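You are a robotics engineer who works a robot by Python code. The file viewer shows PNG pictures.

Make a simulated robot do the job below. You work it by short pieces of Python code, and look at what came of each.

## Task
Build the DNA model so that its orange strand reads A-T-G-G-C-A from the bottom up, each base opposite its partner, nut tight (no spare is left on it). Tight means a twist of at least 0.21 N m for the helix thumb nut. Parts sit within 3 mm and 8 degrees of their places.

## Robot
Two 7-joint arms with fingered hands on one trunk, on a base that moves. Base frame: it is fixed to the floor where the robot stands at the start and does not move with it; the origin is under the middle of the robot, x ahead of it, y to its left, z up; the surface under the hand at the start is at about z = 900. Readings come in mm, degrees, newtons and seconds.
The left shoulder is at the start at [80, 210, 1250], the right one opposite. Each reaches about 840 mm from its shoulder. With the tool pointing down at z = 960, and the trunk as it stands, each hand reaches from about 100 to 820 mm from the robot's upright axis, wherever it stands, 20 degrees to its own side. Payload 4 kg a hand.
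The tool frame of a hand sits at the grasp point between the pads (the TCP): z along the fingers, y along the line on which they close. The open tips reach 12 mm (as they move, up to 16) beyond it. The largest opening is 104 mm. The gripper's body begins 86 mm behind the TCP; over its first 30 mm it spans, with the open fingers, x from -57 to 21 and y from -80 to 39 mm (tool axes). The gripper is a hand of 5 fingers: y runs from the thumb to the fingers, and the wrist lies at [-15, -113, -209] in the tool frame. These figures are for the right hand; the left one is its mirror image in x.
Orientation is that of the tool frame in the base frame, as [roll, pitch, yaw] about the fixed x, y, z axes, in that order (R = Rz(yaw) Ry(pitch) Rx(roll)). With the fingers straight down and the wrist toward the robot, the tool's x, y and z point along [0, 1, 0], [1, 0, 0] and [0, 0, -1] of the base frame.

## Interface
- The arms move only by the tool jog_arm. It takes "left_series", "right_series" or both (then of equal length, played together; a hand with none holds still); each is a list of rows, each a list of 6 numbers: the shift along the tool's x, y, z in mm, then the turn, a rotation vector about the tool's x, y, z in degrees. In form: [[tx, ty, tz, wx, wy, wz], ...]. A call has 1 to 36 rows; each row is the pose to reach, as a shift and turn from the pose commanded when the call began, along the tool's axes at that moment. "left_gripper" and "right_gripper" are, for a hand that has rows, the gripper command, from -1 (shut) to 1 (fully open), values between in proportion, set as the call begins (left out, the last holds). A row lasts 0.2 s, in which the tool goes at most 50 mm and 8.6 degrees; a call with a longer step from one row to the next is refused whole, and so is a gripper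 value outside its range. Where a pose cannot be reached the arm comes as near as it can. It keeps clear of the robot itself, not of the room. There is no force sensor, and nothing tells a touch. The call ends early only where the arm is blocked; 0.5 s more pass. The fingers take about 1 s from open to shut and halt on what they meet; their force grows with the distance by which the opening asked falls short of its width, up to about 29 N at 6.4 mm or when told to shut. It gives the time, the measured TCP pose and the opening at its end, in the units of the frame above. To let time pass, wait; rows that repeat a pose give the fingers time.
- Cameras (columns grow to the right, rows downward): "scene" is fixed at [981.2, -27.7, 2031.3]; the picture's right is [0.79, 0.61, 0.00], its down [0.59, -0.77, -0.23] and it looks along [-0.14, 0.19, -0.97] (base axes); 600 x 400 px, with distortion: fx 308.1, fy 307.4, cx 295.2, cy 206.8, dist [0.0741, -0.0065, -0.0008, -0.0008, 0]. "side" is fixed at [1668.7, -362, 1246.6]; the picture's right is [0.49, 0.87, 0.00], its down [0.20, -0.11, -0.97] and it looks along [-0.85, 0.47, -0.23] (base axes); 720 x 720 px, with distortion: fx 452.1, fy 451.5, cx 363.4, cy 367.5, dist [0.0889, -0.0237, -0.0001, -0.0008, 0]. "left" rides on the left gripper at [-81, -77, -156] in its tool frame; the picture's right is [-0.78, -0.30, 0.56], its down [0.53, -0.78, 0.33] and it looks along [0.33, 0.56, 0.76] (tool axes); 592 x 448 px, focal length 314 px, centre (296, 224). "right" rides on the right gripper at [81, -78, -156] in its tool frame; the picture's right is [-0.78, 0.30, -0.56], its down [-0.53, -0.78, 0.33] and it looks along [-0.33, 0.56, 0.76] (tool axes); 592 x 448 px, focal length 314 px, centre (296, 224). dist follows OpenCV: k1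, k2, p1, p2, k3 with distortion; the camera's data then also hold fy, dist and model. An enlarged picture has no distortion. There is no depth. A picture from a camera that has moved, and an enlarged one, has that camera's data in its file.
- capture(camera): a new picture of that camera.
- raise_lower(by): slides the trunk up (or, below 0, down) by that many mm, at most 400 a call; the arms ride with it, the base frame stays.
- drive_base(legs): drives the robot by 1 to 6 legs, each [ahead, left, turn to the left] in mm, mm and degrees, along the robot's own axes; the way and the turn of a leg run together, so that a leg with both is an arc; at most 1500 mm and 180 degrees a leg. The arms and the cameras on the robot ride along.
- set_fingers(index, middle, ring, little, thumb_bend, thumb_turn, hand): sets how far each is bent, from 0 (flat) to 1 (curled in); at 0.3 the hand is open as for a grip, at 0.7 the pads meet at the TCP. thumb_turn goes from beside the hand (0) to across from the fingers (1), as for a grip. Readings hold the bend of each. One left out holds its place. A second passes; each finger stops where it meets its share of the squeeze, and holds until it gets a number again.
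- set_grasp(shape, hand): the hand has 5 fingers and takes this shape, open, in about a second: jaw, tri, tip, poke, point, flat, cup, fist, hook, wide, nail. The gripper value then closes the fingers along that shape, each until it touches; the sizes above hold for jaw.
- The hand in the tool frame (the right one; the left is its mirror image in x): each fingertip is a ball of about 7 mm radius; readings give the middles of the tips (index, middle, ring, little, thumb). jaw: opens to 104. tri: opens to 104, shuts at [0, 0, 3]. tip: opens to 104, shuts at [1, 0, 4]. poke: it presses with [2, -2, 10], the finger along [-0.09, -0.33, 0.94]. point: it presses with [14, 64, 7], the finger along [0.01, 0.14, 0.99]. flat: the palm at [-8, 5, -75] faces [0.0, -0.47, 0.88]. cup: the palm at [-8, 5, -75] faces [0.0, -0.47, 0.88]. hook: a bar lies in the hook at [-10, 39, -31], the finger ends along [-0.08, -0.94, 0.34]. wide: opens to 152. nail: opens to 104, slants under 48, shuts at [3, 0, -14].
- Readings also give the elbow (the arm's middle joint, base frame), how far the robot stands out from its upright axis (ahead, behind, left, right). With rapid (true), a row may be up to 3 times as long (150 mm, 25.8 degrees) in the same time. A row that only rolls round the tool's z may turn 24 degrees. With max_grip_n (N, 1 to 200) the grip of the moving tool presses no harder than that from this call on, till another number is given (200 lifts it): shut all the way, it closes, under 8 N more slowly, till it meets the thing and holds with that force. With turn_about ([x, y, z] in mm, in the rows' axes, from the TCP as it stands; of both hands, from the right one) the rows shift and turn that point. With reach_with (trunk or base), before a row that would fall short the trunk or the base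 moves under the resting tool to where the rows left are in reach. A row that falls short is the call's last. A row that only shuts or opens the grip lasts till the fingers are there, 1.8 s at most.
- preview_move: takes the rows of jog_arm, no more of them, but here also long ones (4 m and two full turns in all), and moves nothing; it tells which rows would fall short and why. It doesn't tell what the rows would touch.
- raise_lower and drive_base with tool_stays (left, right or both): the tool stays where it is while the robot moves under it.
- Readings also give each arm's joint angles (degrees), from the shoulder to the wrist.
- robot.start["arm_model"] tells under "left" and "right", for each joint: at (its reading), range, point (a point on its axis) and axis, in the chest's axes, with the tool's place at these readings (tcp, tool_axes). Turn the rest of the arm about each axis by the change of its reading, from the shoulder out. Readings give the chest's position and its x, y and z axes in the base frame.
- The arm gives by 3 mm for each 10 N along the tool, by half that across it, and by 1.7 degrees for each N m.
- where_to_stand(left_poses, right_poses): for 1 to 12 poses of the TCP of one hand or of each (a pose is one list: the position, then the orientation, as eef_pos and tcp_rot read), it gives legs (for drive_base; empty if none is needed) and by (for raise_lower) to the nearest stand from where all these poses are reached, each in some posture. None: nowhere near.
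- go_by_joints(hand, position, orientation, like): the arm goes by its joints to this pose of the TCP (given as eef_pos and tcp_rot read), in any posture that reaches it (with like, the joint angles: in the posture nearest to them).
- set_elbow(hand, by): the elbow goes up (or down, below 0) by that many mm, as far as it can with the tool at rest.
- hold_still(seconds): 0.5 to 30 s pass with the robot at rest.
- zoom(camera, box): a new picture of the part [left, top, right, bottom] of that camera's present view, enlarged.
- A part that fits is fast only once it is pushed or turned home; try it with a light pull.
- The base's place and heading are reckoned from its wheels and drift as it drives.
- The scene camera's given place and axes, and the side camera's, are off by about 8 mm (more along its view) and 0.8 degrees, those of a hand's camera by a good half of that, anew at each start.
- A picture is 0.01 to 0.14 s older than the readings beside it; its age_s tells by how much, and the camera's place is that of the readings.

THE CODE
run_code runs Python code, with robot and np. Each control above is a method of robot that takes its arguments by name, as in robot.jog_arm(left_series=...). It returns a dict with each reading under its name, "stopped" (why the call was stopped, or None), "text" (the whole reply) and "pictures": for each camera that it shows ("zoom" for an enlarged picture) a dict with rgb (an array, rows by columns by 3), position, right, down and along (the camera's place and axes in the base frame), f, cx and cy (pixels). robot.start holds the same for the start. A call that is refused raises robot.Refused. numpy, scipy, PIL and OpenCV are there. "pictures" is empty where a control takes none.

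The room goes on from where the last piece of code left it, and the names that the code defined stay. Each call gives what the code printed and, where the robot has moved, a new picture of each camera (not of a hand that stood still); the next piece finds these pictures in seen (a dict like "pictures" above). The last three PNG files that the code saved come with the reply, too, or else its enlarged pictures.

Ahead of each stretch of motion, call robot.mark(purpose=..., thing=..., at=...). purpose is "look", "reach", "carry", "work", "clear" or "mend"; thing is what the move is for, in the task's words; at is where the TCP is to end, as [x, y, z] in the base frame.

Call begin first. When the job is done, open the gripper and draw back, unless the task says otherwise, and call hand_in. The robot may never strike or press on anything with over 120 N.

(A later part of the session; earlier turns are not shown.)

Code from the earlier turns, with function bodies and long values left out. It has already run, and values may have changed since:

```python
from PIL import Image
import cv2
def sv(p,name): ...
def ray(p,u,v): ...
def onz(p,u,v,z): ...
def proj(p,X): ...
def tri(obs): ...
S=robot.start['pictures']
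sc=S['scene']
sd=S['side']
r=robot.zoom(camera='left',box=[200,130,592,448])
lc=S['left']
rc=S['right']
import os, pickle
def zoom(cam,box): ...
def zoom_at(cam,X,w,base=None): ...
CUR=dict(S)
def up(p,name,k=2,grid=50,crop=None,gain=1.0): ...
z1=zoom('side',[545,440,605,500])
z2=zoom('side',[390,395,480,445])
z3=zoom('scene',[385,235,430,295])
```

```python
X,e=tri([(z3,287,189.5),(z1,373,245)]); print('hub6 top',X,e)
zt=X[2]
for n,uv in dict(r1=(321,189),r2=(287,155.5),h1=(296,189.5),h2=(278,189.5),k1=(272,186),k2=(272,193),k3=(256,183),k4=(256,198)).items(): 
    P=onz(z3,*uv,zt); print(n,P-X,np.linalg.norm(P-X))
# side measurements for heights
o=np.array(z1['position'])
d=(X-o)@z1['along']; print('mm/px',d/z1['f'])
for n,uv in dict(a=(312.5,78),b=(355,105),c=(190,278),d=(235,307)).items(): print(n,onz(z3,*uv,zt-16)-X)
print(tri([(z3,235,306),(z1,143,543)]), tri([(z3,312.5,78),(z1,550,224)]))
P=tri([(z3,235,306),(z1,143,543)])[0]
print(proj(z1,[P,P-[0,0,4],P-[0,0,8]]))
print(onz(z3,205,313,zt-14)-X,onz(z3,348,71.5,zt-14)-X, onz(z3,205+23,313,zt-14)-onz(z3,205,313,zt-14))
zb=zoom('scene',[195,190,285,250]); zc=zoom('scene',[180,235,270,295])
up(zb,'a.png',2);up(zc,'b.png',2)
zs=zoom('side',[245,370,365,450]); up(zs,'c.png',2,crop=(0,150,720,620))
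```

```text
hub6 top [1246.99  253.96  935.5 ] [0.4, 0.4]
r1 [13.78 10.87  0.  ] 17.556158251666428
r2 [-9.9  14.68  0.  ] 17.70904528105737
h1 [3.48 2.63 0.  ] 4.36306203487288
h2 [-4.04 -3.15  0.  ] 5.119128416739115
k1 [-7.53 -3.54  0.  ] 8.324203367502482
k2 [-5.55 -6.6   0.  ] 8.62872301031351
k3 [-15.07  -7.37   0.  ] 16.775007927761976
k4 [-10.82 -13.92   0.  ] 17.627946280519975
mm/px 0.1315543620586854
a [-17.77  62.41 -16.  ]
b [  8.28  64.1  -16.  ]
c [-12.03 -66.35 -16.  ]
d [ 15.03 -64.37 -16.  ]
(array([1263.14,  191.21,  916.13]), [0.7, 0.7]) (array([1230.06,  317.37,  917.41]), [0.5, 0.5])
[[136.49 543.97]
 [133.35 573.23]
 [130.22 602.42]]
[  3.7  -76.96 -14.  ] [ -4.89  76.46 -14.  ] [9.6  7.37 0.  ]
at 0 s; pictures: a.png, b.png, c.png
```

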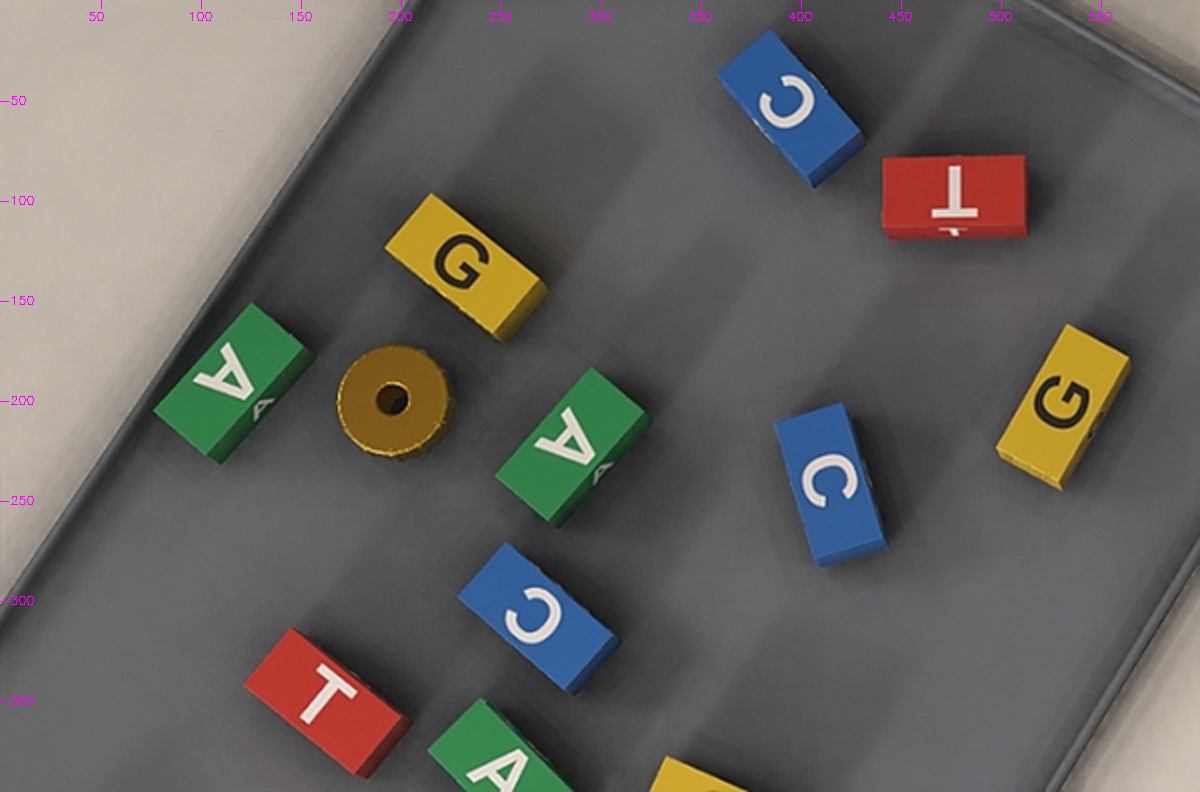

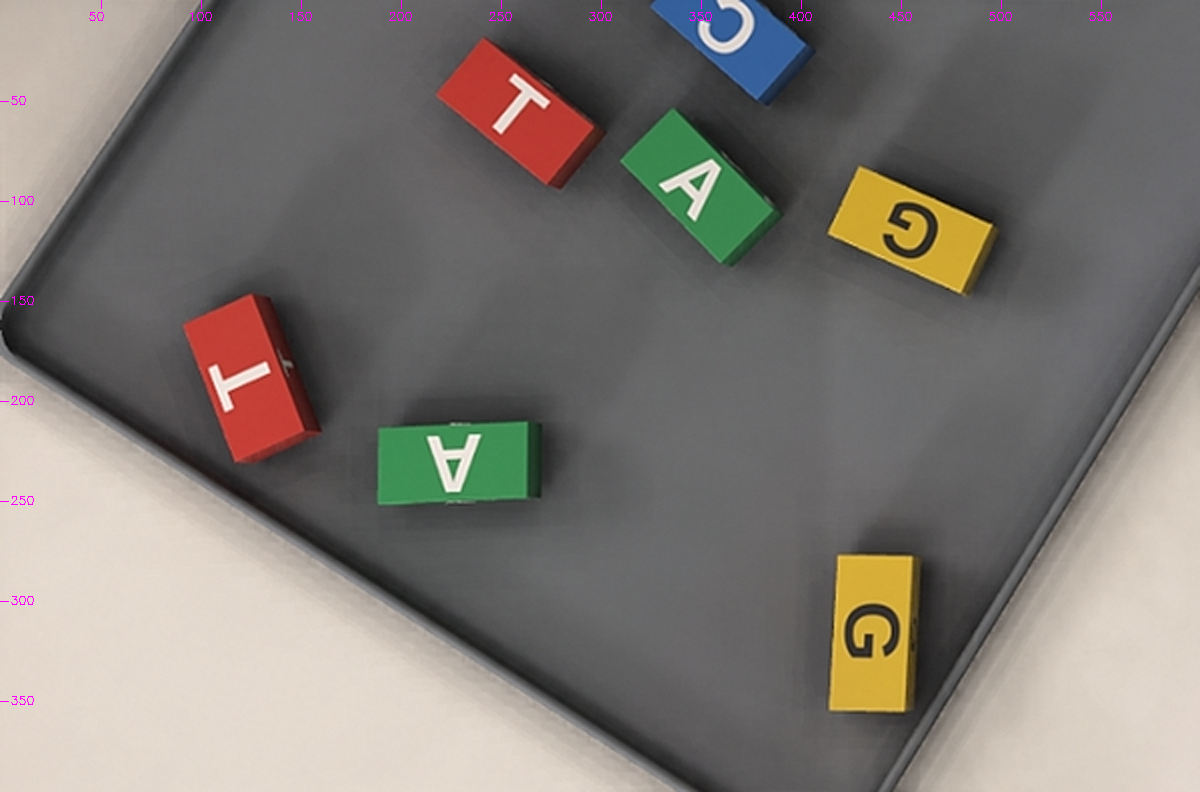

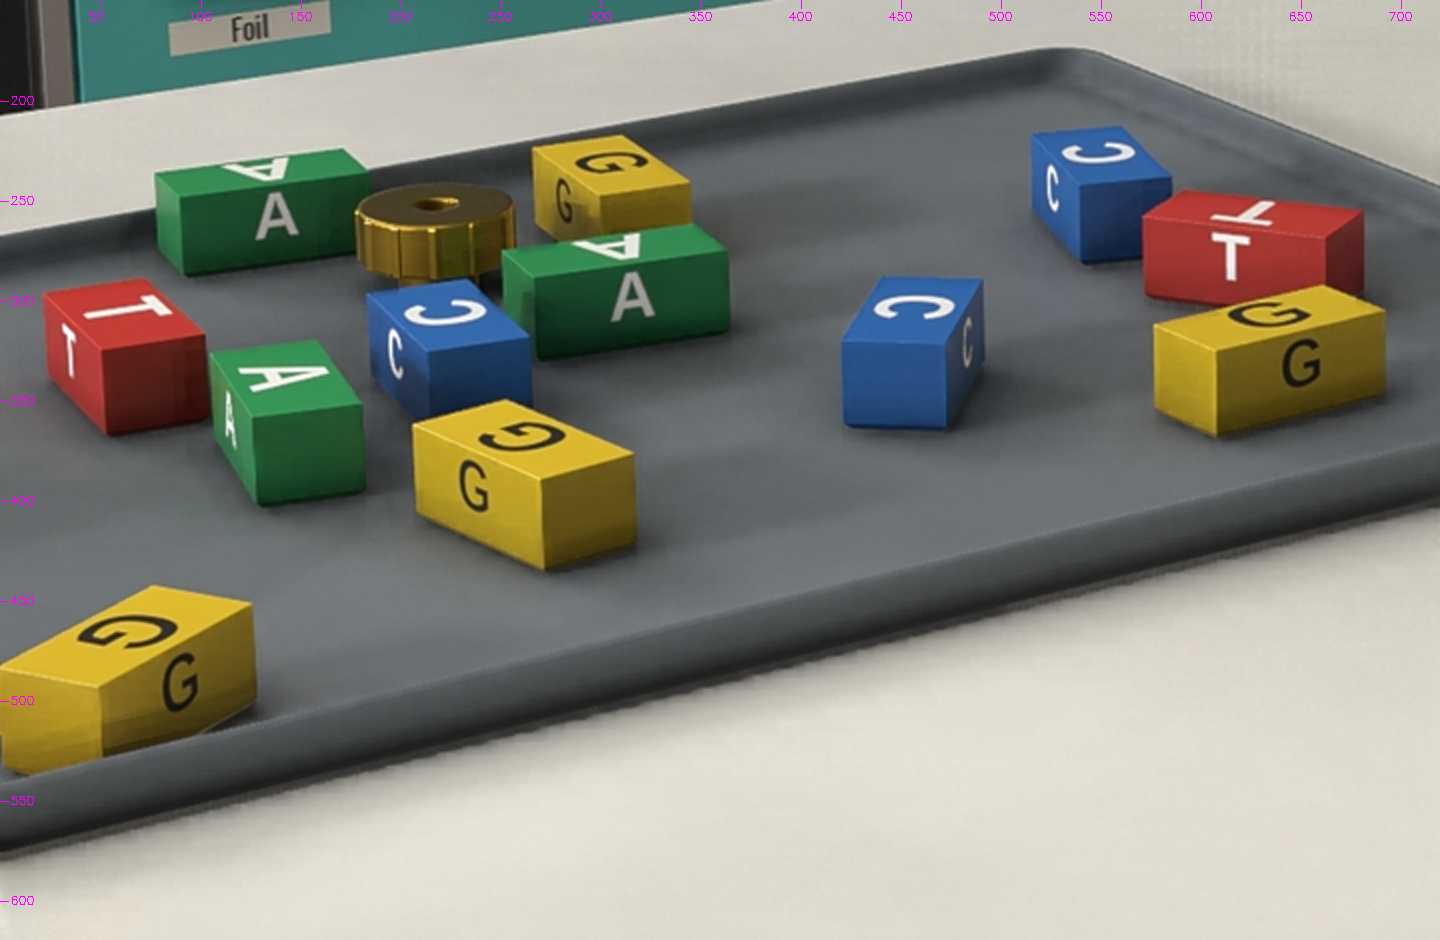

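```python
src=r'''
import numpy as np, cv2
from scipy.spatial.transform import Rotation as Rot
from scipy.optimize import least_squares
from scipy.ndimage import map_coordinates
from PIL import Image
def Rz(a): 
    a=np.radians(a);c,s=np.cos(a),np.sin(a);return np.array([[c,-s,0],[s,c,0],[0,0,1.]])
def Rv(v): return Rot.from_rotvec(np.radians(v)).as_matrix()
def Re(e): return Rot.from_euler('xyz',e,degrees=True).as_matrix()
# ---- parameter store
PAR={}
for c in ('scene','side','left','right'): PAR['cam_'+c]=np.zeros(6)   # t(3) mm, r(3) deg in camera axes
PAR['blk']=np.array([40.,20.,18.])
# hubR hubH holeR halfW halfL wallH pin pout phw ballx ballz ballR
PAR['rung']=np.array([17.8,27.,4.6,13.3,64.5,8.,21.,62.3,10.9,76.8,12.5,12.])
# discR discH collarR collarH rodR rodTop threadLen
PAR['stand']=np.array([68.,16.,18.,12.,4.,200.,16.])
# R H neckR neckH holeR
PAR['nut']=np.array([16.,17.,9.,6.,4.2])
def campose(p,P=None):
    P=P or PAR
    R=np.stack([p['right'],p['down'],p['along']],1).astype(float)
    if '_R' not in p:
        U,_,Vt=np.linalg.svd(R); p['_R']=U@Vt
    R=p['_R']; o=np.array(p['position'],float)
    c=P['cam_'+p['cam']]
    o=o+R@c[:3]; R=R@Rv(c[3:])
    k=p.get('shot')
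    if k is not None and k in P:   # per-shot pose noise
        s=P[k]; o=o+s[:3]; R=Rv(s[3:])@R
    k=p.get('station')
    if k is not None and k in P:
        s=P[k]; Z=Rz(s[2]); o=Z@o+np.array([s[0],s[1],0]); R=Z@R
    return o,R
def cproj(p,X,P=None,cp=None):
    o,R=cp or campose(p,P); c=(np.atleast_2d(X)-o)@R
    x=c[:,0]/c[:,2];y=c[:,1]/c[:,2]
    if p.get('dist') is not None:
        k1,k2,p1,p2,k3=p['dist'];r2=x*x+y*y;g=1+k1*r2+k2*r2*r2
        x,y=x*g+2*p1*x*y+p2*(r2+2*x*x),y*g+p1*(r2+2*y*y)+2*p2*x*y
    return np.stack([p['cx']+p['f']*x-.5,p['cy']+p.get('fy',p['f'])*y-.5],1)
def cray(p,u,v):
    o,R=campose(p)
    d=R@np.array([(u+.5-p['cx'])/p['f'],(v+.5-p['cy'])/p['f'],1.]);return o,d/np.linalg.norm(d)
def conz(p,u,v,z):
    o,d=cray(p,u,v);return o+d*(z-o[2])/d[2]
def ctri(obs):
    A=np.zeros((3,3));b=np.zeros(3);rs=[]
    for p,u,v in obs:
        o,d=cray(p,u,v);M=np.eye(3)-np.outer(d,d);A+=M;b+=M@o;rs.append((o,M))
    X=np.linalg.solve(A,b)
    return X,[round(float(np.linalg.norm(M@(X-o))),2) for o,M in rs]
def opose(v): return np.array(v[:3]),Rv([v[4],v[5],0])@Rz(v[3])   # x y z yaw tiltx tilty
def seg(a,b,n,m=.08):
    a=np.array(a,float);b=np.array(b,float);t=np.linspace(m,1-m,n)[:,None]
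    return a+(b-a)*t,np.tile((b-a)/np.linalg.norm(b-a),(n,1))
def circ(r,z,n,c=(0,0)):
    a=np.arange(n)*2*np.pi/n
    return np.stack([c[0]+r*np.cos(a),c[1]+r*np.sin(a),0*a+z],1),np.stack([-np.sin(a),np.cos(a),0*a],1)
def cylsil(r,z0,z1,n,e):
    d=np.hypot(e[0],e[1]);a0=np.arctan2(e[1],e[0]);da=np.arccos(min(r/d,1))
    return [seg([r*np.cos(a),r*np.sin(a),z0],[r*np.cos(a),r*np.sin(a),z1],n) for a in (a0+da,a0-da)]
def sph(c,r,n,e):
    c=np.array(c,float);d=e-c;D=np.linalg.norm(d);d=d/D
    u=np.cross(d,[0.3,.1,1]);u/=np.linalg.norm(u);v=np.cross(d,u);a=(np.arange(n)*2*np.pi/n)[:,None]
    return c+d*r*r/D+r*np.sqrt(1-(r/D)**2)*(u*np.cos(a)+v*np.sin(a)),-u*np.sin(a)+v*np.cos(a)
def stick(s,P):
    g=P['rung'];a=np.array([s*g[9],0,g[10]]);b=Rz(36)@a+[0,0,g[1]];d=(b-a)/np.linalg.norm(b-a);return a,d
def model(kind,P,e):
    E=[]
    if kind=='blk':
        L,W,H=P['blk'];l,w=L/2,W/2;C=[(l,w),(-l,w),(-l,-w),(l,-w)]
        for i in range(4):
            a,b=C[i],C[(i+1)%4];n=10 if i%2==0 else 6
            E+=[seg([*a,H],[*b,H],n),seg([*a,0],[*b,0],n),seg([*a,0],[*a,H],5,.15)]
    elif kind=='rung':
        R,H,r,w,l,h,pi,po,pw,bx,bz,br=P['rung']
        E+=[circ(R,H,36),circ(r,H,14)]+cylsil(R,h+1,H,5,e)
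        for s in (1,-1):
            E.append(sph([s*bx,0,bz],br,24,e))
            for t in (1,-1):
                E+=[seg([s*19,t*w,h],[s*l,t*w,h],8),seg([s*pi,t*pw,h],[s*po,t*pw,h],8),seg([s*19,t*w,0],[s*l,t*w,0],8)]
            E+=[seg([s*l,-w,h],[s*l,w,h],6),seg([s*po,-pw,h],[s*po,pw,h],6),seg([s*pi,-pw,h],[s*pi,pw,h],6)]
    elif kind=='stand':
        R,H,cr,ch,r,top,tl=P['stand']
        E+=[circ(R,0,48),circ(cr,H+ch,24),circ(r*.9,top,10)]+cylsil(R,1,H-3,3,e)+cylsil(r,H+ch+2,top-tl,24,e)+cylsil(cr,H,H+ch,3,e)
    elif kind=='nut':
        R,H,nr,nh,r=P['nut']
        E+=[circ(R,H,28),circ(r,H,12),circ(R,nh,28)]+cylsil(R,nh,H,3,e)
    return np.concatenate([a for a,b in E]),np.concatenate([b for a,b in E])
def solids(kind,P):
    if kind=='blk':
        L,W,H=P['blk'];return [('box',[-L/2,-W/2,0],[L/2,W/2,H])]
    if kind=='rung':
        R,H,r,w,l,h,pi,po,pw,bx,bz,br=P['rung'];o=[('cyl',R,0,H),('box',[-l,-w,0],[l,w,h])]
        for s in (1,-1):
            a,d=stick(s,P);o+=[('sph',a,br)]+[('sph',a+d*t,4.5) for t in range(12,40,4)]
        o.append(('sph',Rz(126)@np.array([13,0,H+1.]),6.5))
        return o
    if kind=='stand':
        R,H,cr,ch,r,top,tl=P['stand'];return [('cyl',R,0,H),('cyl',cr,H,H+ch),('cyl',r*.9,H,top)]
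    if kind=='nut':
        R,H,nr,nh,r=P['nut'];return [('cyl',R,nh,H),('cyl',nr,0,nh)]
def hit(sol,X,e,sh):
    D=e-X;Ln=np.linalg.norm(D,axis=1);D=D/Ln[:,None]
    with np.errstate(all='ignore'):
        if sol[0]=='box':
            t0=(np.array(sol[1])+sh-X)/D;t1=(np.array(sol[2])-sh-X)/D
            a=np.minimum(t0,t1).max(1);b=np.maximum(t0,t1).min(1)
        elif sol[0]=='sph':
            q=X-sol[1];B=(q*D).sum(1);d=B*B-(q*q).sum(1)+(sol[2]-sh)**2;s=np.sqrt(d);a=-B-s;b=-B+s
        else:
            A=D[:,0]**2+D[:,1]**2;B=X[:,0]*D[:,0]+X[:,1]*D[:,1];C=X[:,0]**2+X[:,1]**2-(sol[1]-sh)**2
            s=np.sqrt(B*B-A*C);t0=(sol[2]+sh-X[:,2])/D[:,2];t1=(sol[3]-sh-X[:,2])/D[:,2]
            a=np.maximum((-B-s)/A,np.minimum(t0,t1));b=np.minimum((-B+s)/A,np.maximum(t0,t1))
        return (b>a)&(b>0)&(a<Ln)
KIND={}
def points(p,name,P,cp=None):
    o,R=cp or campose(p,P);t,Q=opose(P[name]);X,T=model(KIND[name],P,(o-t)@Q)
    return X@Q.T+t,T@Q.T
def visible(p,name,X,P,others):
    o,R=campose(p,P);vis=np.ones(len(X),bool)
    for m in set(others)|{name}:
        t,Q=opose(P[m]);Xl=(X-t)@Q;e=(o-t)@Q
        if m!=name:
            d=e-Xl[0];d/=np.linalg.norm(d)
            if np.linalg.norm(Xl[0]-d*(Xl[0]@d))>380: continue
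        for s in solids(KIND[m],P): vis&=~hit(s,Xl,e,.15 if m==name else (-.6 if KIND[m]!='rung' or KIND[name]!='blk' else .1))
    if p.get('occ') is not None:
        for c,r in p['occ']: vis&=~hit(('sph',np.array(c),r),X,o,0)
    return vis
def search(p,name,P,others,rng,thr=2.5):
    X,T=points(p,name,P);o,R=campose(p,P)
    uv=cproj(p,X,P);H,W=p['rgb'].shape[:2]
    dep=(X-o)@R[:,2];r=int(np.clip(np.ceil(rng*p['f']/max(np.median(dep),50)),2,40))
    ok=(uv[:,0]>r+3)&(uv[:,0]<W-r-4)&(uv[:,1]>r+3)&(uv[:,1]<H-r-4)&(dep>30)
    if ok.sum()<3: return None
    ok&=visible(p,name,X,P,others)
    if p.get('mask') is not None:
        i=np.where(ok)[0];ok[i]=~p['mask'][uv[i,1].astype(int),uv[i,0].astype(int)]
    idx=np.where(ok)[0]
    if len(idx)<3: return None
    t=cproj(p,X[idx]+T[idx]*.3,P)-uv[idx];t/=np.linalg.norm(t,axis=1)[:,None]+1e-9;n=np.stack([-t[:,1],t[:,0]],1)
    if '_f' not in p: p['_f']=np.sqrt(cv2.GaussianBlur(p['rgb'].astype(np.float32),(0,0),.8)+4)*16
    s=np.arange(-r-2,r+3);a=np.arange(-3,4)
    Q=uv[idx][:,None,None,:]+n[:,None,None,:]*s[None,:,None,None]+t[:,None,None,:]*a[None,None,:,None]
    V=np.stack([map_coordinates(p['_f'][...,c],[Q[...,1],Q[...,0]],order=1,mode='nearest').mean(2) for c in range(3)],-1)
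    G=np.linalg.norm(V[:,2:]-V[:,:-2],axis=-1)/2/1.7;ss=s[1:-1]
    pk=(G[:,1:-1]>=G[:,2:])&(G[:,1:-1]>=G[:,:-2]);sc=np.sqrt(G[:,1:-1])*pk*np.exp(-.5*(ss[1:-1]/(r*.8))**2)
    j=sc.argmax(1)+1;k=np.arange(len(idx));g0,g1,g2=G[k,j-1],G[k,j],G[k,j+1]
    off=ss[j]+np.clip(.5*(g0-g2)/(g0-2*g1+g2-1e-9),-1,1);good=(g1>thr*.5)&(sc.max(1)>0)
    w=np.clip(g1/(thr*3),.3,1)
    if good.sum()<3: return None
    return dict(p=p,name=name,idx=idx[good],n=n[good],q=(uv[idx]+n*off[:,None])[good],w=w[good],mm=np.median(dep)/p['f'])
def fit(pairs,free,rngs=(3,1.5,.8),prior=None,extra=None,verbose=True,sig=1.0):
    """pairs: (picture,[names to fit],[occluder names]); free: {param:[indices]}; prior: {param:(mean,sigma)}"""
    from scipy.sparse import lil_matrix
    keys=[(k,i) for k in free for i in free[k]];prior=prior or {}
    for rng in rngs:
        M=[m for p,ns,oth in pairs for nm in ns for m in [search(p,nm,PAR,oth,rng)] if m]
        def res1(m,P):
            cp=campose(m['p'],P);X,_=points(m['p'],m['name'],P,cp)
            return ((cproj(m['p'],X[m['idx']],P,cp)-m['q'])*m['n']).sum(1)
        def resx(P):
            r=[((P[k]-mu)/sg)[free[k]] for k,(mu,sg) in prior.items() if k in free]
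            if extra: r.append(np.atleast_1d(extra(P)))
            return np.concatenate(r) if r else np.zeros(0)
        dep=[{m['name'],KIND[m['name']],'cam_'+m['p']['cam'],m['p'].get('shot'),m['p'].get('station')} for m in M]
        for it in range(4):
            A=np.zeros((len(keys),)*2);b=np.zeros(len(keys));allr=[]
            for m,dp in zip(M,dep):
                r=res1(m,PAR);cs=[j for j,(k,i) in enumerate(keys) if k in dp];J=np.zeros((len(r),len(cs)))
                for c,j in enumerate(cs):
                    k,i=keys[j];PAR[k][i]+=.01;J[:,c]=(res1(m,PAR)-r)/.01;PAR[k][i]-=.01
                s0=max(sig,.12/m['mm']);c0=max(s0,rng/m['mm']*(.6 if it<2 else .3))
                w=m['w']/(1+(r/c0)**2)/s0**2/3
                A[np.ix_(cs,cs)]+=J.T@(J*w[:,None]);b[cs]-=J.T@(w*r);m['r']=r;allr.append(r*m['mm'])
            r=resx(PAR)
            if len(r):
                J=np.zeros((len(r),len(keys)))
                for j,(k,i) in enumerate(keys):
                    PAR[k][i]+=.01;J[:,j]=(resx(PAR)-r)/.01;PAR[k][i]-=.01
                A+=J.T@J;b-=J.T@r
            dx=np.linalg.solve(A+np.eye(len(keys))*1e-3,b)
            for (k,i),d in zip(keys,dx): PAR[k][i]+=d
        if verbose and allr: print('rng',rng,'n',sum(map(len,allr)),'med|r| mm',round(float(np.median(np.abs(np.concatenate(allr)))),3))
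    sd=np.sqrt(np.diag(np.linalg.inv(A+np.eye(len(keys))*1e-3)));SD={}
    for (k,i),s in zip(keys,sd): SD.setdefault(k,[]).append(round(float(s),2))
    return M,SD
def overlay(p,names,others=None,k=2,M=None,gain=1.,hidden=False):
    im=cv2.resize(np.clip(p['rgb']*float(gain),0,255).astype(np.uint8),None,fx=k,fy=k,interpolation=cv2.INTER_CUBIC)
    for nm in names:
        X,T=points(p,nm,PAR);v=visible(p,nm,X,PAR,names if others is None else others);uv=cproj(p,X)
        o,R=campose(p);v&=((X-o)@R[:,2])>20
        for (a,b),ok in zip(uv,v):
            if (ok or hidden) and abs(a)<3000 and abs(b)<3000: cv2.circle(im,(int((a+.5)*k),int((b+.5)*k)),2 if k>1 else 1,(255,0,255) if ok else (0,255,255),-1)
    return im
def save(im,name): Image.fromarray(im).save(name)
def tile(ims,cols=2):
    h=max(i.shape[0] for i in ims);w=max(i.shape[1] for i in ims);rows=-(-len(ims)//cols)
    o=np.zeros((rows*h,cols*w,3),np.uint8)
    for j,i in enumerate(ims): o[j//cols*h:j//cols*h+i.shape[0],j%cols*w:j%cols*w+i.shape[1]]=i
    return o
'''
open('vis.py','w').write(src); exec(src)
for k in S: S[k]['cam']=k
zt=926
B0={'C1':(zb,(385,15),(359,38),(406,93),(430,69)),'T1':(zb,(441,78),(441,113),(512,112),(512,77)),'G1':(zb,(215,96),(192,123),(248,168),(270,140)),
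'A1':(zb,(126,151),(77,205),(103,228),(151,174)),'A2':(zb,(296,183),(248,237),(274,260),(322,206)),'C2':(zb,(421,201),(387,211),(408,279),(441,269)),
'G2':(zb,(533,162),(498,224),(529,241),(564,178)),'C3':(zb,(252,271),(229,298),(283,345),(306,317)),'T2':(zb,(146,314),(122,342),(177,387),(200,358)),
'A3':(zc,(337,54),(310,79),(360,131),(386,106)),'G3':(zc,(430,83),(414,116),(480,146),(496,112)),'T3':(zc,(126,146),(92,162),(118,231),(151,215)),
'A4':(zc,(189,213),(189,251),(264,248),(263,210)),'G4':(zc,(418,277),(415,354),(452,355),(456,278))}
for n,(p,*c) in B0.items():
    Q=np.array([conz(p,u,v,zt) for u,v in c]); e1=Q[1]-Q[0]+Q[2]-Q[3]; e2=Q[3]-Q[0]+Q[2]-Q[1]
    e=e1 if np.linalg.norm(e1)>np.linalg.norm(e2) else e2
    PAR[n]=np.array([*Q.mean(0)[:2],zt-18,np.degrees(np.arctan2(e[1],e[0]))%180,0,0]);KIND[n]='blk'
    print(n,PAR[n],np.linalg.norm(e1)/2,np.linalg.norm(e2)/2)
PAR['N']=np.array([*conz(zb,196,199,zt)[:2],zt-18,0,0,0]);KIND['N']='nut';print(PAR['N'])
zr=zoom('scene',[295,175,445,310])
for i,(o,w) in enumerate([((149,177.5),(216,76.5)),((267.5,102),(201,204)),((307.5,128),(242,230)),((348,154),(283,257.5)),((389,181),(325,286)),((431,207.5),(367,314.5))]):
    a=conz(zr,*o,921);b=conz(zr,*w,921);n='R%d'%(i+1)
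    PAR[n]=np.array([*((a+b)/2)[:2],908.5,np.degrees(np.arctan2(*(a-b)[1::-1])),0,0]);KIND[n]='rung';print(n,PAR[n],np.linalg.norm(a-b))
zs1=zoom('scene',[280,78,340,138]);zs2=zoom('side',[400,285,500,385])
print(ctri([(zs1,304.5,45),(zs2,367,140)]),ctri([(zs1,290,230),(zs2,348,565)]))
print(conz(zs1,172,243,918),conz(zs1,406,243,918))
```

```text
C1 [679.81 118.86 908.   167.76   0.     0.  ] 19.379698400651108 41.69264914612611
T1 [731.32 128.15 908.    38.37   0.     0.  ] 20.24915709233955 39.8387102086645
G1 [635.87  28.14 908.   179.22   0.     0.  ] 19.6879011169893 41.145335788259764
A1 [605.77 -36.46 908.    88.26   0.     0.  ] 39.46059850721981 19.83488978064786
A2 [692.51   7.47 908.    87.78   0.     0.  ] 39.433593631650695 19.74276327542073
C2 [755.67  42.96 908.   145.6    0.     0.  ] 19.156911686769565 39.97575097256698
G2 [793.26  99.28 908.    99.38   0.     0.  ] 39.98436026694774 19.66115782963549
C3 [715.73 -35.15 908.   177.76   0.     0.  ] 19.2481579406376 39.97579509354684
T2 [684.87 -88.22 908.   179.59   0.     0.  ] 19.562477766000562 39.41758934034061
A3 [736.73 -73.53 908.   172.63   0.     0.  ] 19.20802691159476 39.67508701095912
G3 [789.97 -47.37 908.    13.93   0.     0.  ] 19.658179568410837 39.46691460236805
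T3 [ 673.73 -186.42  908.    151.7     0.      0.  ] 19.248038522482943 39.853034989549755
A4 [ 732.6  -169.02  908.     39.81    0.      0.  ] 19.890456281890796 39.599392315933365
G4 [ 849.03 -135.21  908.    127.      0.      0.  ] 39.427644705267 19.801428663555807
[645.25 -12.95 908.     0.     0.     0.  ]
R1 [942.82 227.39 908.5  -86.53   0.     0.  ] 155.35280745253556
R2 [1013.11  239.92  908.5    93.21    0.      0.  ] 155.23383704367404
R3 [1071.45  243.81  908.5    93.      0.      0.  ] 153.50364533447944
R4 [1129.76  247.11  908.5    92.97    0.      0.  ] 153.6729091980351
R5 [1188.65  249.9   908.5    93.1     0.      0.  ] 153.44185596046438
R6 [1247.03  253.28  908.5    92.96    0.      0.  ] 154.44123427125285
(array([ 631.33,  510.72, 1115.2 ]), [1.64, 1.64]) (array([630.77, 511.48, 937.72]), [1.81, 1.81])
[574.89 473.14 918.  ] [685.37 558.04 918.  ]
at 0 s; pictures: 020_zoom.png, 021_zoom.png, 022_zoom.png
```

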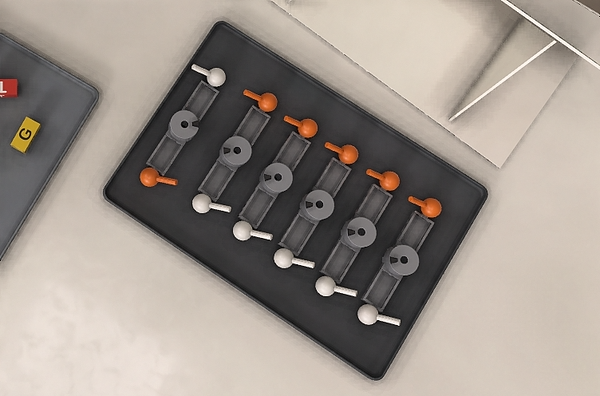

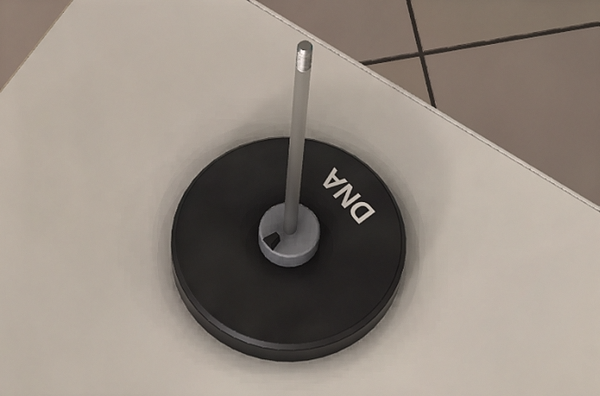

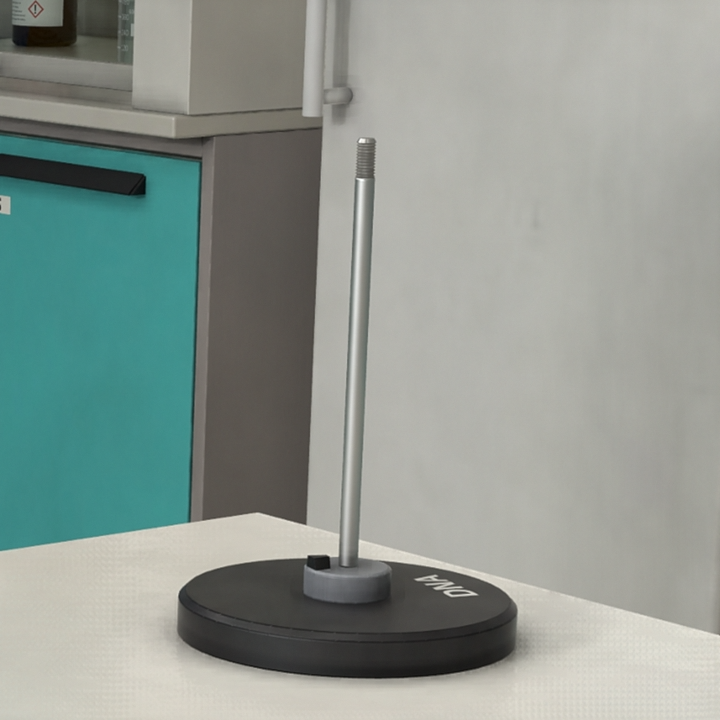

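```python
PAR['ST']=np.array([631.,511.,905.,0,0,0]);KIND['ST']='stand'
PAR['stand']=np.array([70.,20.,18.,12.,4.,210.,16.])
BL=list(B0);RG=['R%d'%i for i in range(1,7)];ALL=BL+RG+['N','ST']
P0=[]
for X in ([680,90,915],[770,60,915],[650,-40,915],[750,-60,915],[700,-170,915],[820,-120,915],[970,230,915],[1100,245,915],[1220,250,915],[631,511,980]):
    P0.append(zoom_at('scene',X,100))
for X in ([700,60,915],[720,-120,915],[970,230,915],[1100,245,915],[1230,250,915],[631,511,1000]):
    P0.append(zoom_at('side',X,120))
for X in ([720,110,915],[660,-10,915],[760,-50,915],[720,-170,915],[950,200,915]):
    P0.append(zoom_at('right',X,110))
for X in ([730,110,915],[640,0,915],[950,260,915],[1080,290,915]):
    P0.append(zoom_at('left',X,120))
ims=[overlay(p,ALL,k=1) for p in P0]
save(tile(ims[:6],3),'a.png');save(tile(ims[10:16],3),'b.png');save(tile(ims[16:],3),'c.png')
```

```text
at 0 s; pictures: a.png, c.png
```

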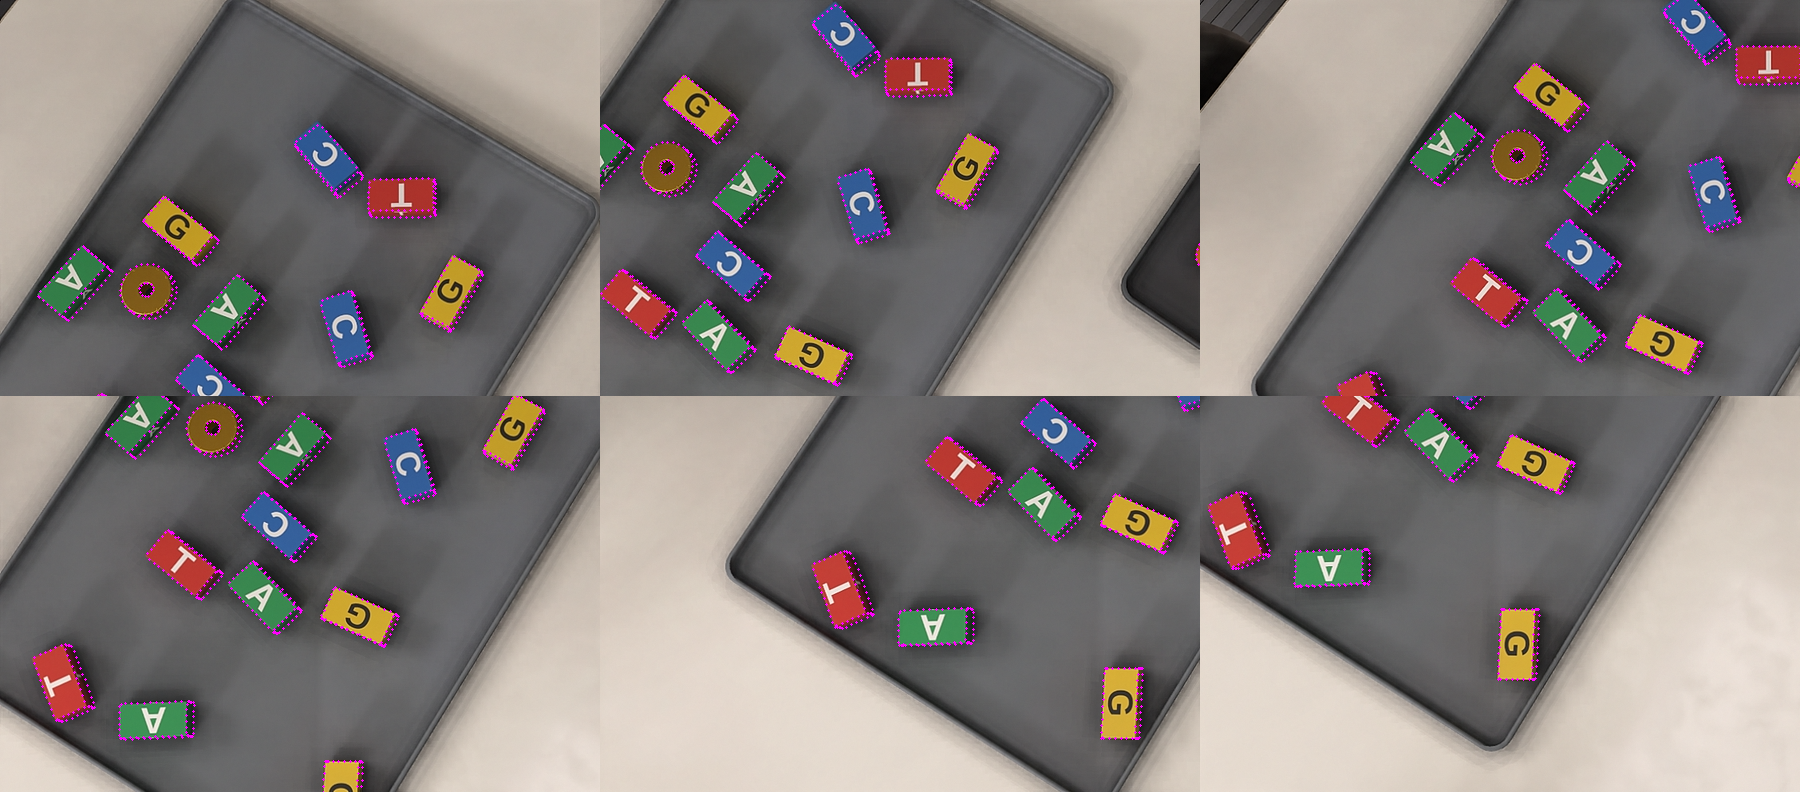

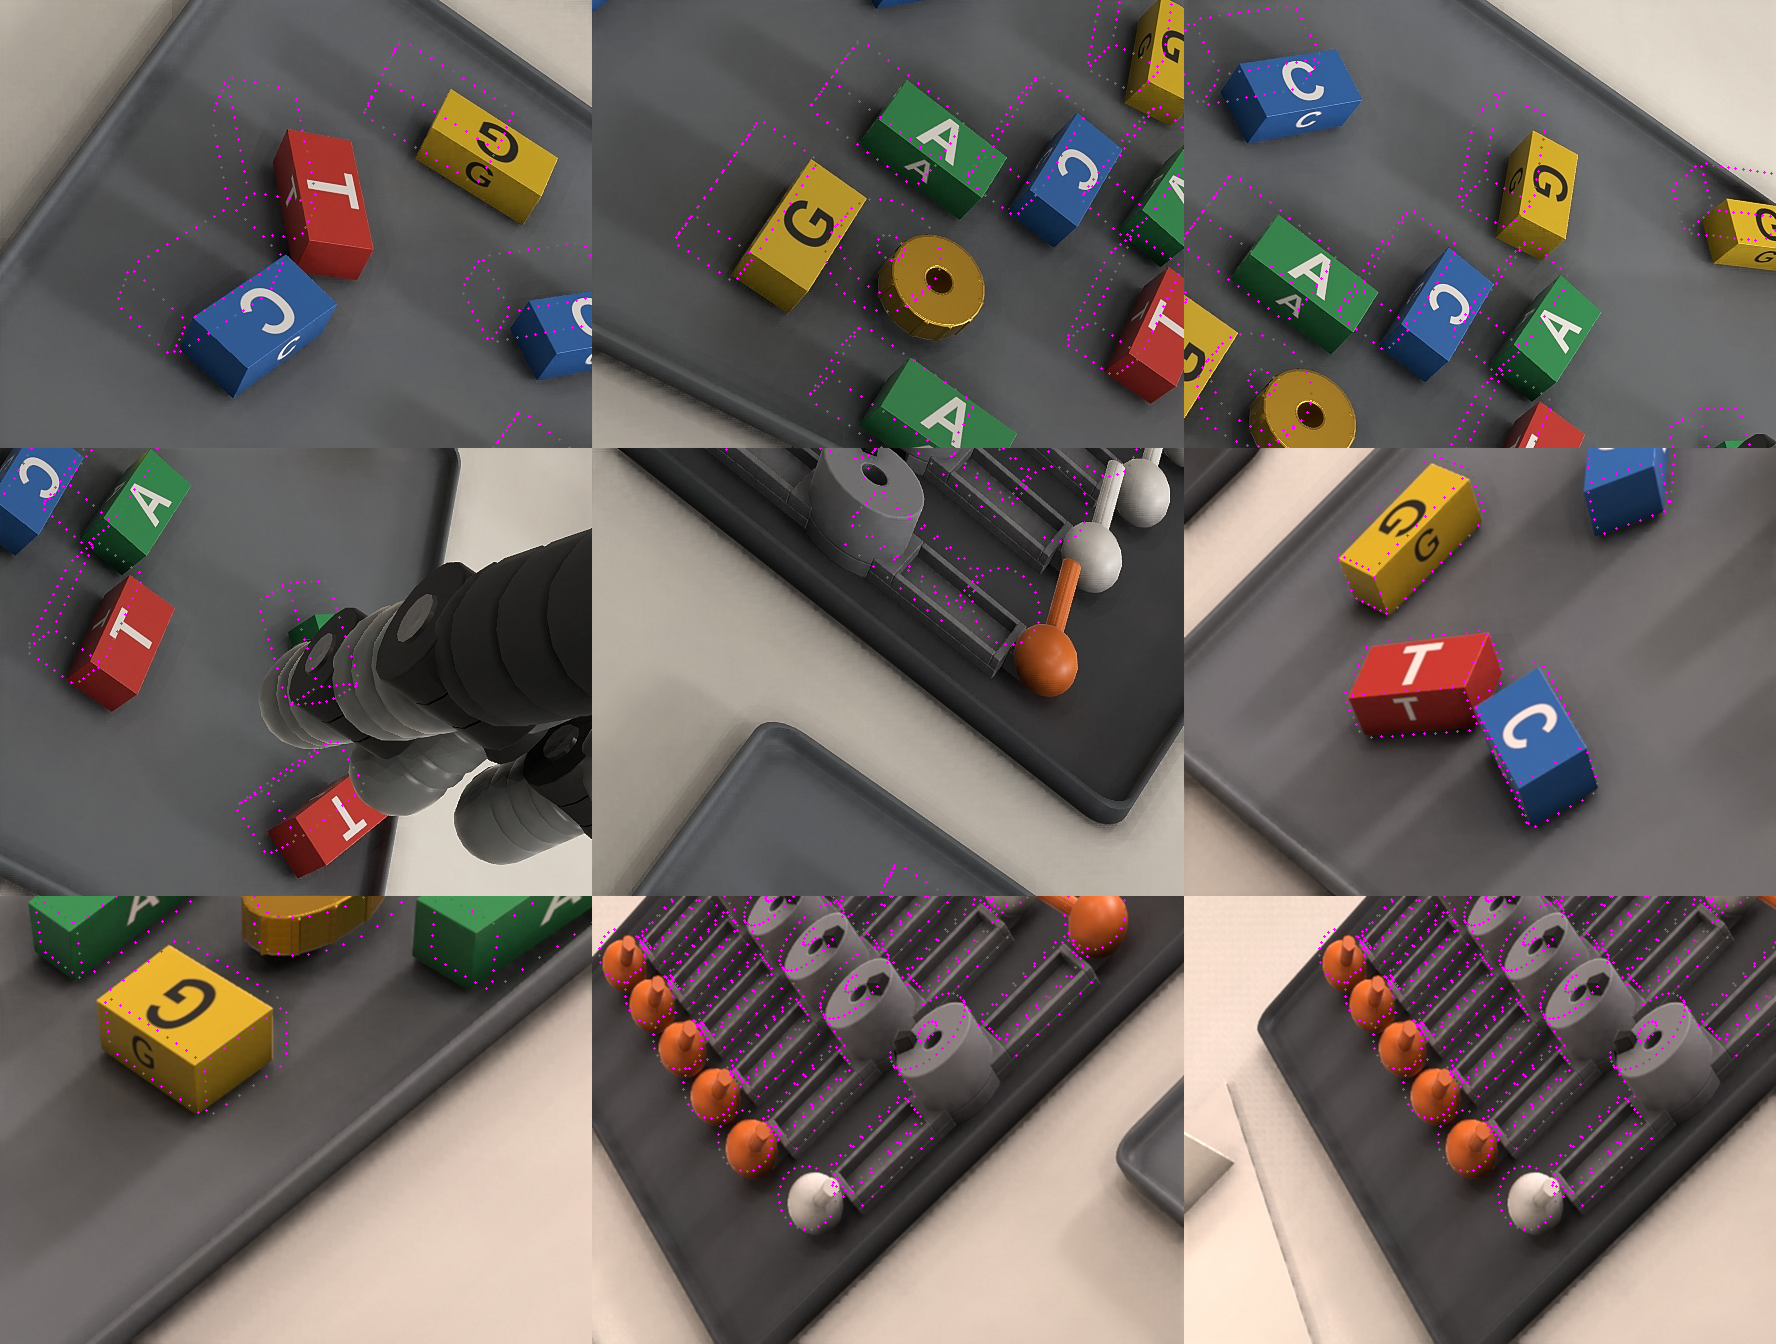

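```python
def cmask(rgb,c):
    h=cv2.cvtColor(cv2.GaussianBlur(rgb,(0,0),1),cv2.COLOR_RGB2HSV);H,Sa,V=[h[...,i].astype(int) for i in range(3)]
    if c=='A': return (H>50)&(H<90)&(Sa>90)&(V>20)
    if c=='C': return (H>95)&(H<125)&(Sa>110)&(V>25)
    if c=='T': return ((H<5)|(H>170))&(Sa>130)&(V>40)
    if c=='G': return (H>15)&(H<32)&(Sa>150)&(V>50)
    if c=='O': return (H>5)&(H<16)&(Sa>150)&(V>60)
def corners(n,P):
    L,W,H=P['blk'];t,Q=opose(P[n]);return np.array([[a*L/2,b*W/2,c*H] for a in (1,-1) for b in (1,-1) for c in (0,1)])@Q.T+t
def hullc(pts):
    h=cv2.convexHull(pts.astype(np.float32));m=cv2.moments(h);return np.array([m['m10']/m['m00'],m['m01']/m['m00']]),m['m00']
def blobobs(p,names,gate=90):
    out=[];H,W=p['rgb'].shape[:2]
    for n in names:
        c,A=hullc(cproj(p,corners(n,PAR)))
        if not(0<c[0]<W and 0<c[1]<H): continue
        m=cv2.morphologyEx(cmask(p['rgb'],n[0]).astype(np.uint8),cv2.MORPH_CLOSE,np.ones((5,5)))
        best=None
        for ct in cv2.findContours(m,cv2.RETR_EXTERNAL,cv2.CHAIN_APPROX_NONE)[0]:
            ct=ct[:,0]
            if len(ct)<40 or ct.min()<2 or ct[:,0].max()>W-3 or ct[:,1].max()>H-3: continue
            cc,AA=hullc(ct)
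            if .85<AA/A<1.12 and np.linalg.norm(cc-c)<gate and (best is None or np.linalg.norm(cc-c)<np.linalg.norm(best-c)): best=cc
        if best is not None: out.append((p,n,best))
    return out
O=[o for p in P0 for o in blobobs(p,BL)]
print([(o[0]['cam'],o[1]) for o in O])
cams=['scene','side','left','right']
SG={'scene':np.array([5,5,8,.5,.5,.5]),'side':np.array([5,5,8,.5,.5,.5]),'left':np.array([2.8,2.8,4,.3,.3,.3]),'right':np.array([2.8,2.8,4,.3,.3,.3])}
def setp(x):
    P={k:v.copy() for k,v in PAR.items()}
    for i,c in enumerate(cams): P['cam_'+c]=x[6*i:6*i+6].copy()
    for i,n in enumerate(BL): P[n][:2]=x[25+2*i:27+2*i];P[n][2]=x[24]
    return P
man=[((z3,287,189.5),(z1,373,245)),((zs1,304.5,45),(zs2,367,140)),((zs1,290,230),(zs2,348,565))]
def f(x):
    P=setp(x);r=[(hullc(cproj(p,corners(n,P),P))[0]-c)/1.5 for p,n,c in O]
    r+=[x[6*i:6*i+6]/SG[c] for i,c in enumerate(cams)]
    for j,m in enumerate(man):
        for p,u,v in m: r.append((cproj(p,x[53+3*j:56+3*j],P)[0]-[u,v])/3)
    return np.concatenate(r)
x0=np.concatenate([np.zeros(24),[908]]+[PAR[n][:2] for n in BL]+[ctri(m)[0] for m in man])
def jac(f,x,h=.02):
    r=f(x);return np.stack([(f(x+h*e)-r)/h for e in np.eye(len(x))],1)
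s=least_squares(f,x0,jac=lambda x:jac(f,x),loss='soft_l1',max_nfev=20)
print(s.x[:24].reshape(4,6),s.x[24],s.x[53:].reshape(3,3),np.abs(s.fun).max(),np.median(np.abs(s.fun)))
```

```text
[('scene', 'C1'), ('scene', 'T1'), ('scene', 'G1'), ('scene', 'A1'), ('scene', 'A2'), ('scene', 'C2'), ('scene', 'G2'), ('scene', 'T1'), ('scene', 'G1'), ('scene', 'A2'), ('scene', 'C2'), ('scene', 'G2'), ('scene', 'C3'), ('scene', 'A3'), ('scene', 'G3'), ('scene', 'G1'), ('scene', 'A1'), ('scene', 'A2'), ('scene', 'C2'), ('scene', 'C3'), ('scene', 'T2'), ('scene', 'A3'), ('scene', 'G3'), ('scene', 'A2'), ('scene', 'C2'), ('scene', 'C3'), ('scene', 'T2'), ('scene', 'A3'), ('scene', 'G3'), ('scene', 'T3'), ('scene', 'A4'), ('scene', 'C3'), ('scene', 'T2'), ('scene', 'A3'), ('scene', 'G3'), ('scene', 'T3'), ('scene', 'A4'), ('scene', 'G4'), ('scene', 'A3'), ('scene', 'G3'), ('scene', 'T3'), ('scene', 'A4'), ('scene', 'G4'), ('side', 'C1'), ('side', 'T1'), ('side', 'A2'), ('side', 'C2'), ('side', 'G2'), ('side', 'A3'), ('side', 'G3'), ('side', 'A1'), ('side', 'A2'), ('side', 'T2'), ('side', 'A3'), ('side', 'G3'), ('side', 'T3'), ('side', 'A4'), ('side', 'G4'), ('right', 'C1'), ('right', 'T1'), ('right', 'G2'), ('right', 'G1'), ('right', 'A2'), ('right', 'C3'), ('right', 'A2'), ('right', 'C2'), ('right', 'C3'), ('right', 'A3'), ('right', 'G3'), ('right', 'T2'), ('left', 'C1'), ('left', 'T1'), ('left', 'G2'), ('left', 'G1')]
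[[-0.11 -0.06  0.25 -0.04  0.02 -0.03]
 [ 0.19  0.24  1.68 -0.07  0.3  -0.15]
 [-0.03  0.15 -0.29  0.12 -0.    0.01]
 [-0.28 -0.   -1.29  1.14 -1.32 -0.  ]] 908.3502974018626 [[1248.46  254.55  935.63]
 [ 631.77  511.11 1114.92]
 [ 631.22  511.83  937.46]] 8.356592321712165 0.247093548958676
at 0 s; pictures: none, as the robot has not moved
```

```python
import time
PAR.update(setp(s.x))
for n in RG: PAR[n][:2]+=[1,1]
t0=time.time()
prior={'cam_'+c:(np.zeros(6),SG[c]) for c in cams}
pairs=[(p,ALL,ALL) for p in P0 if p is not P0[19] and p is not P0[24]]
free={n:[0,1,2,3] for n in BL+RG}; free.update({'N':[0,1,2],'ST':[0,1,2]}); free.update({'cam_'+c:list(range(6)) for c in cams})
def flat(P):
    zb_=np.array([P[n][2] for n in BL+RG+['N']]); return (zb_-zb_.mean())/.1
M,SD=fit(pairs,free,rngs=(3,2),prior=prior,extra=flat)
print(time.time()-t0)
free.update({'blk':[0,1,2],'rung':list(range(12)),'stand':[0,2,3,4,5],'nut':[0,1,3,4]})
M,SD=fit(pairs,free,rngs=(1.5,1,.7),prior=prior,extra=flat)
for k in PAR: print(k,PAR[k],SD.get(k))
print(time.time()-t0)
ims=[overlay(p,ALL,k=1) for p in P0]
save(tile([ims[i] for i in (10,14,15,9,6,8)],3),'a.png');save(tile(ims[16:],3),'c.png')
```

```text
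rng 3 n 11442 med|r| mm 0.326
rng 2 n 11690 med|r| mm 0.245
5.689517259597778
rng 1.5 n 11711 med|r| mm 0.135
rng 1 n 11691 med|r| mm 0.105
rng 0.7 n 11668 med|r| mm 0.098
cam_scene [-2.15 -1.8   2.62 -0.81  0.03 -0.15] [2.29, 2.46, 3.88, 0.08, 0.05, 0.13]
cam_side [-0.31 10.04 -1.65 -0.07 -0.09  0.02] [3.22, 2.41, 5.11, 0.02, 0.13, 0.04]
cam_left [ 1.65 -3.09 -6.27  0.09  0.32  0.32] [1.88, 2.02, 2.17, 0.08, 0.06, 0.11]
cam_right [-3.03 -2.56 -4.23  0.31  0.02 -0.27] [1.88, 1.83, 2.16, 0.08, 0.06, 0.1]
blk [39.83 19.87 16.48] [0.17, 0.09, 0.09]
rung [17.96 25.8   4.22 13.47 64.47  7.7  20.75 61.32 10.57 76.91 11.04 11.86] [0.08, 0.15, 0.05, 0.06, 0.27, 0.11, 0.11, 0.25, 0.06, 0.31, 0.12, 0.05]
stand [ 69.39  20.    17.82  10.27   4.02 207.04  16.  ] [0.33, 0.18, 0.29, 0.1, 0.91]
nut [15.42 16.6   9.    5.59  4.12] [0.08, 0.16, 0.21, 0.1]
C1 [685.03 107.91 902.9  169.19   0.     0.  ] [1.97, 1.75, 2.45, 0.24]
T1 [737.91 116.3  902.92  38.91   0.     0.  ] [2.05, 1.77, 2.45, 0.31]
G1 [642.12  16.25 902.91 179.39   0.     0.  ] [1.91, 1.78, 2.45, 0.23]
A1 [612.21 -48.39 902.85  88.13   0.     0.  ] [1.89, 1.84, 2.45, 0.35]
A2 [698.86  -4.52 902.85  87.85   0.     0.  ] [1.97, 1.81, 2.45, 0.3]
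C2 [762.01  31.26 902.9  145.46   0.     0.  ] [2.07, 1.81, 2.45, 0.24]
G2 [799.66  87.92 902.94  99.18   0.     0.  ] [2.15, 1.81, 2.45, 0.32]
C3 [722.07 -46.89 902.92 177.48   0.     0.  ] [2.01, 1.87, 2.45, 0.23]
T2 [ 691.23 -100.17  902.87  180.21    0.      0.  ] [1.98, 1.94, 2.45, 0.27]
A3 [743.4  -85.3  902.89 174.07   0.     0.  ] [2.05, 1.94, 2.45, 0.24]
G3 [796.73 -59.12 902.91  14.18   0.     0.  ] [2.14, 1.93, 2.45, 0.23]
T3 [ 680.29 -198.77  902.89  152.48    0.      0.  ] [2.02, 2.14, 2.45, 0.36]
A4 [ 739.51 -181.41  902.88   40.26    0.      0.  ] [2.09, 2.12, 2.45, 0.35]
G4 [ 856.11 -147.1   902.92  126.7     0.      0.  ] [2.29, 2.12, 2.45, 0.35]
N [651.99 -25.12 902.89   0.     0.     0.  ] [1.92, 1.82, 2.45]
R1 [949.12 216.81 902.77 -86.53   0.     0.  ] [2.55, 1.98, 2.45, 0.15]
R2 [1019.48  230.08  902.83   93.49    0.      0.  ] [2.75, 2.06, 2.45, 0.15]
R3 [1078.27  233.61  902.86   93.51    0.      0.  ] [2.93, 2.13, 2.45, 0.15]
R4 [1137.04  237.14  902.89   93.5     0.      0.  ] [3.11, 2.21, 2.45, 0.15]
R5 [1195.82  240.67  902.92   93.5     0.      0.  ] [3.3, 2.3, 2.45, 0.15]
R6 [1254.59  244.23  902.93   93.5     0.      0.  ] [3.5, 2.39, 2.45, 0.15]
ST [637.37 501.01 897.92   0.     0.     0.  ] [2.25, 2.39, 2.47]
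17.63616681098938
at 0 s; pictures: c.png
```

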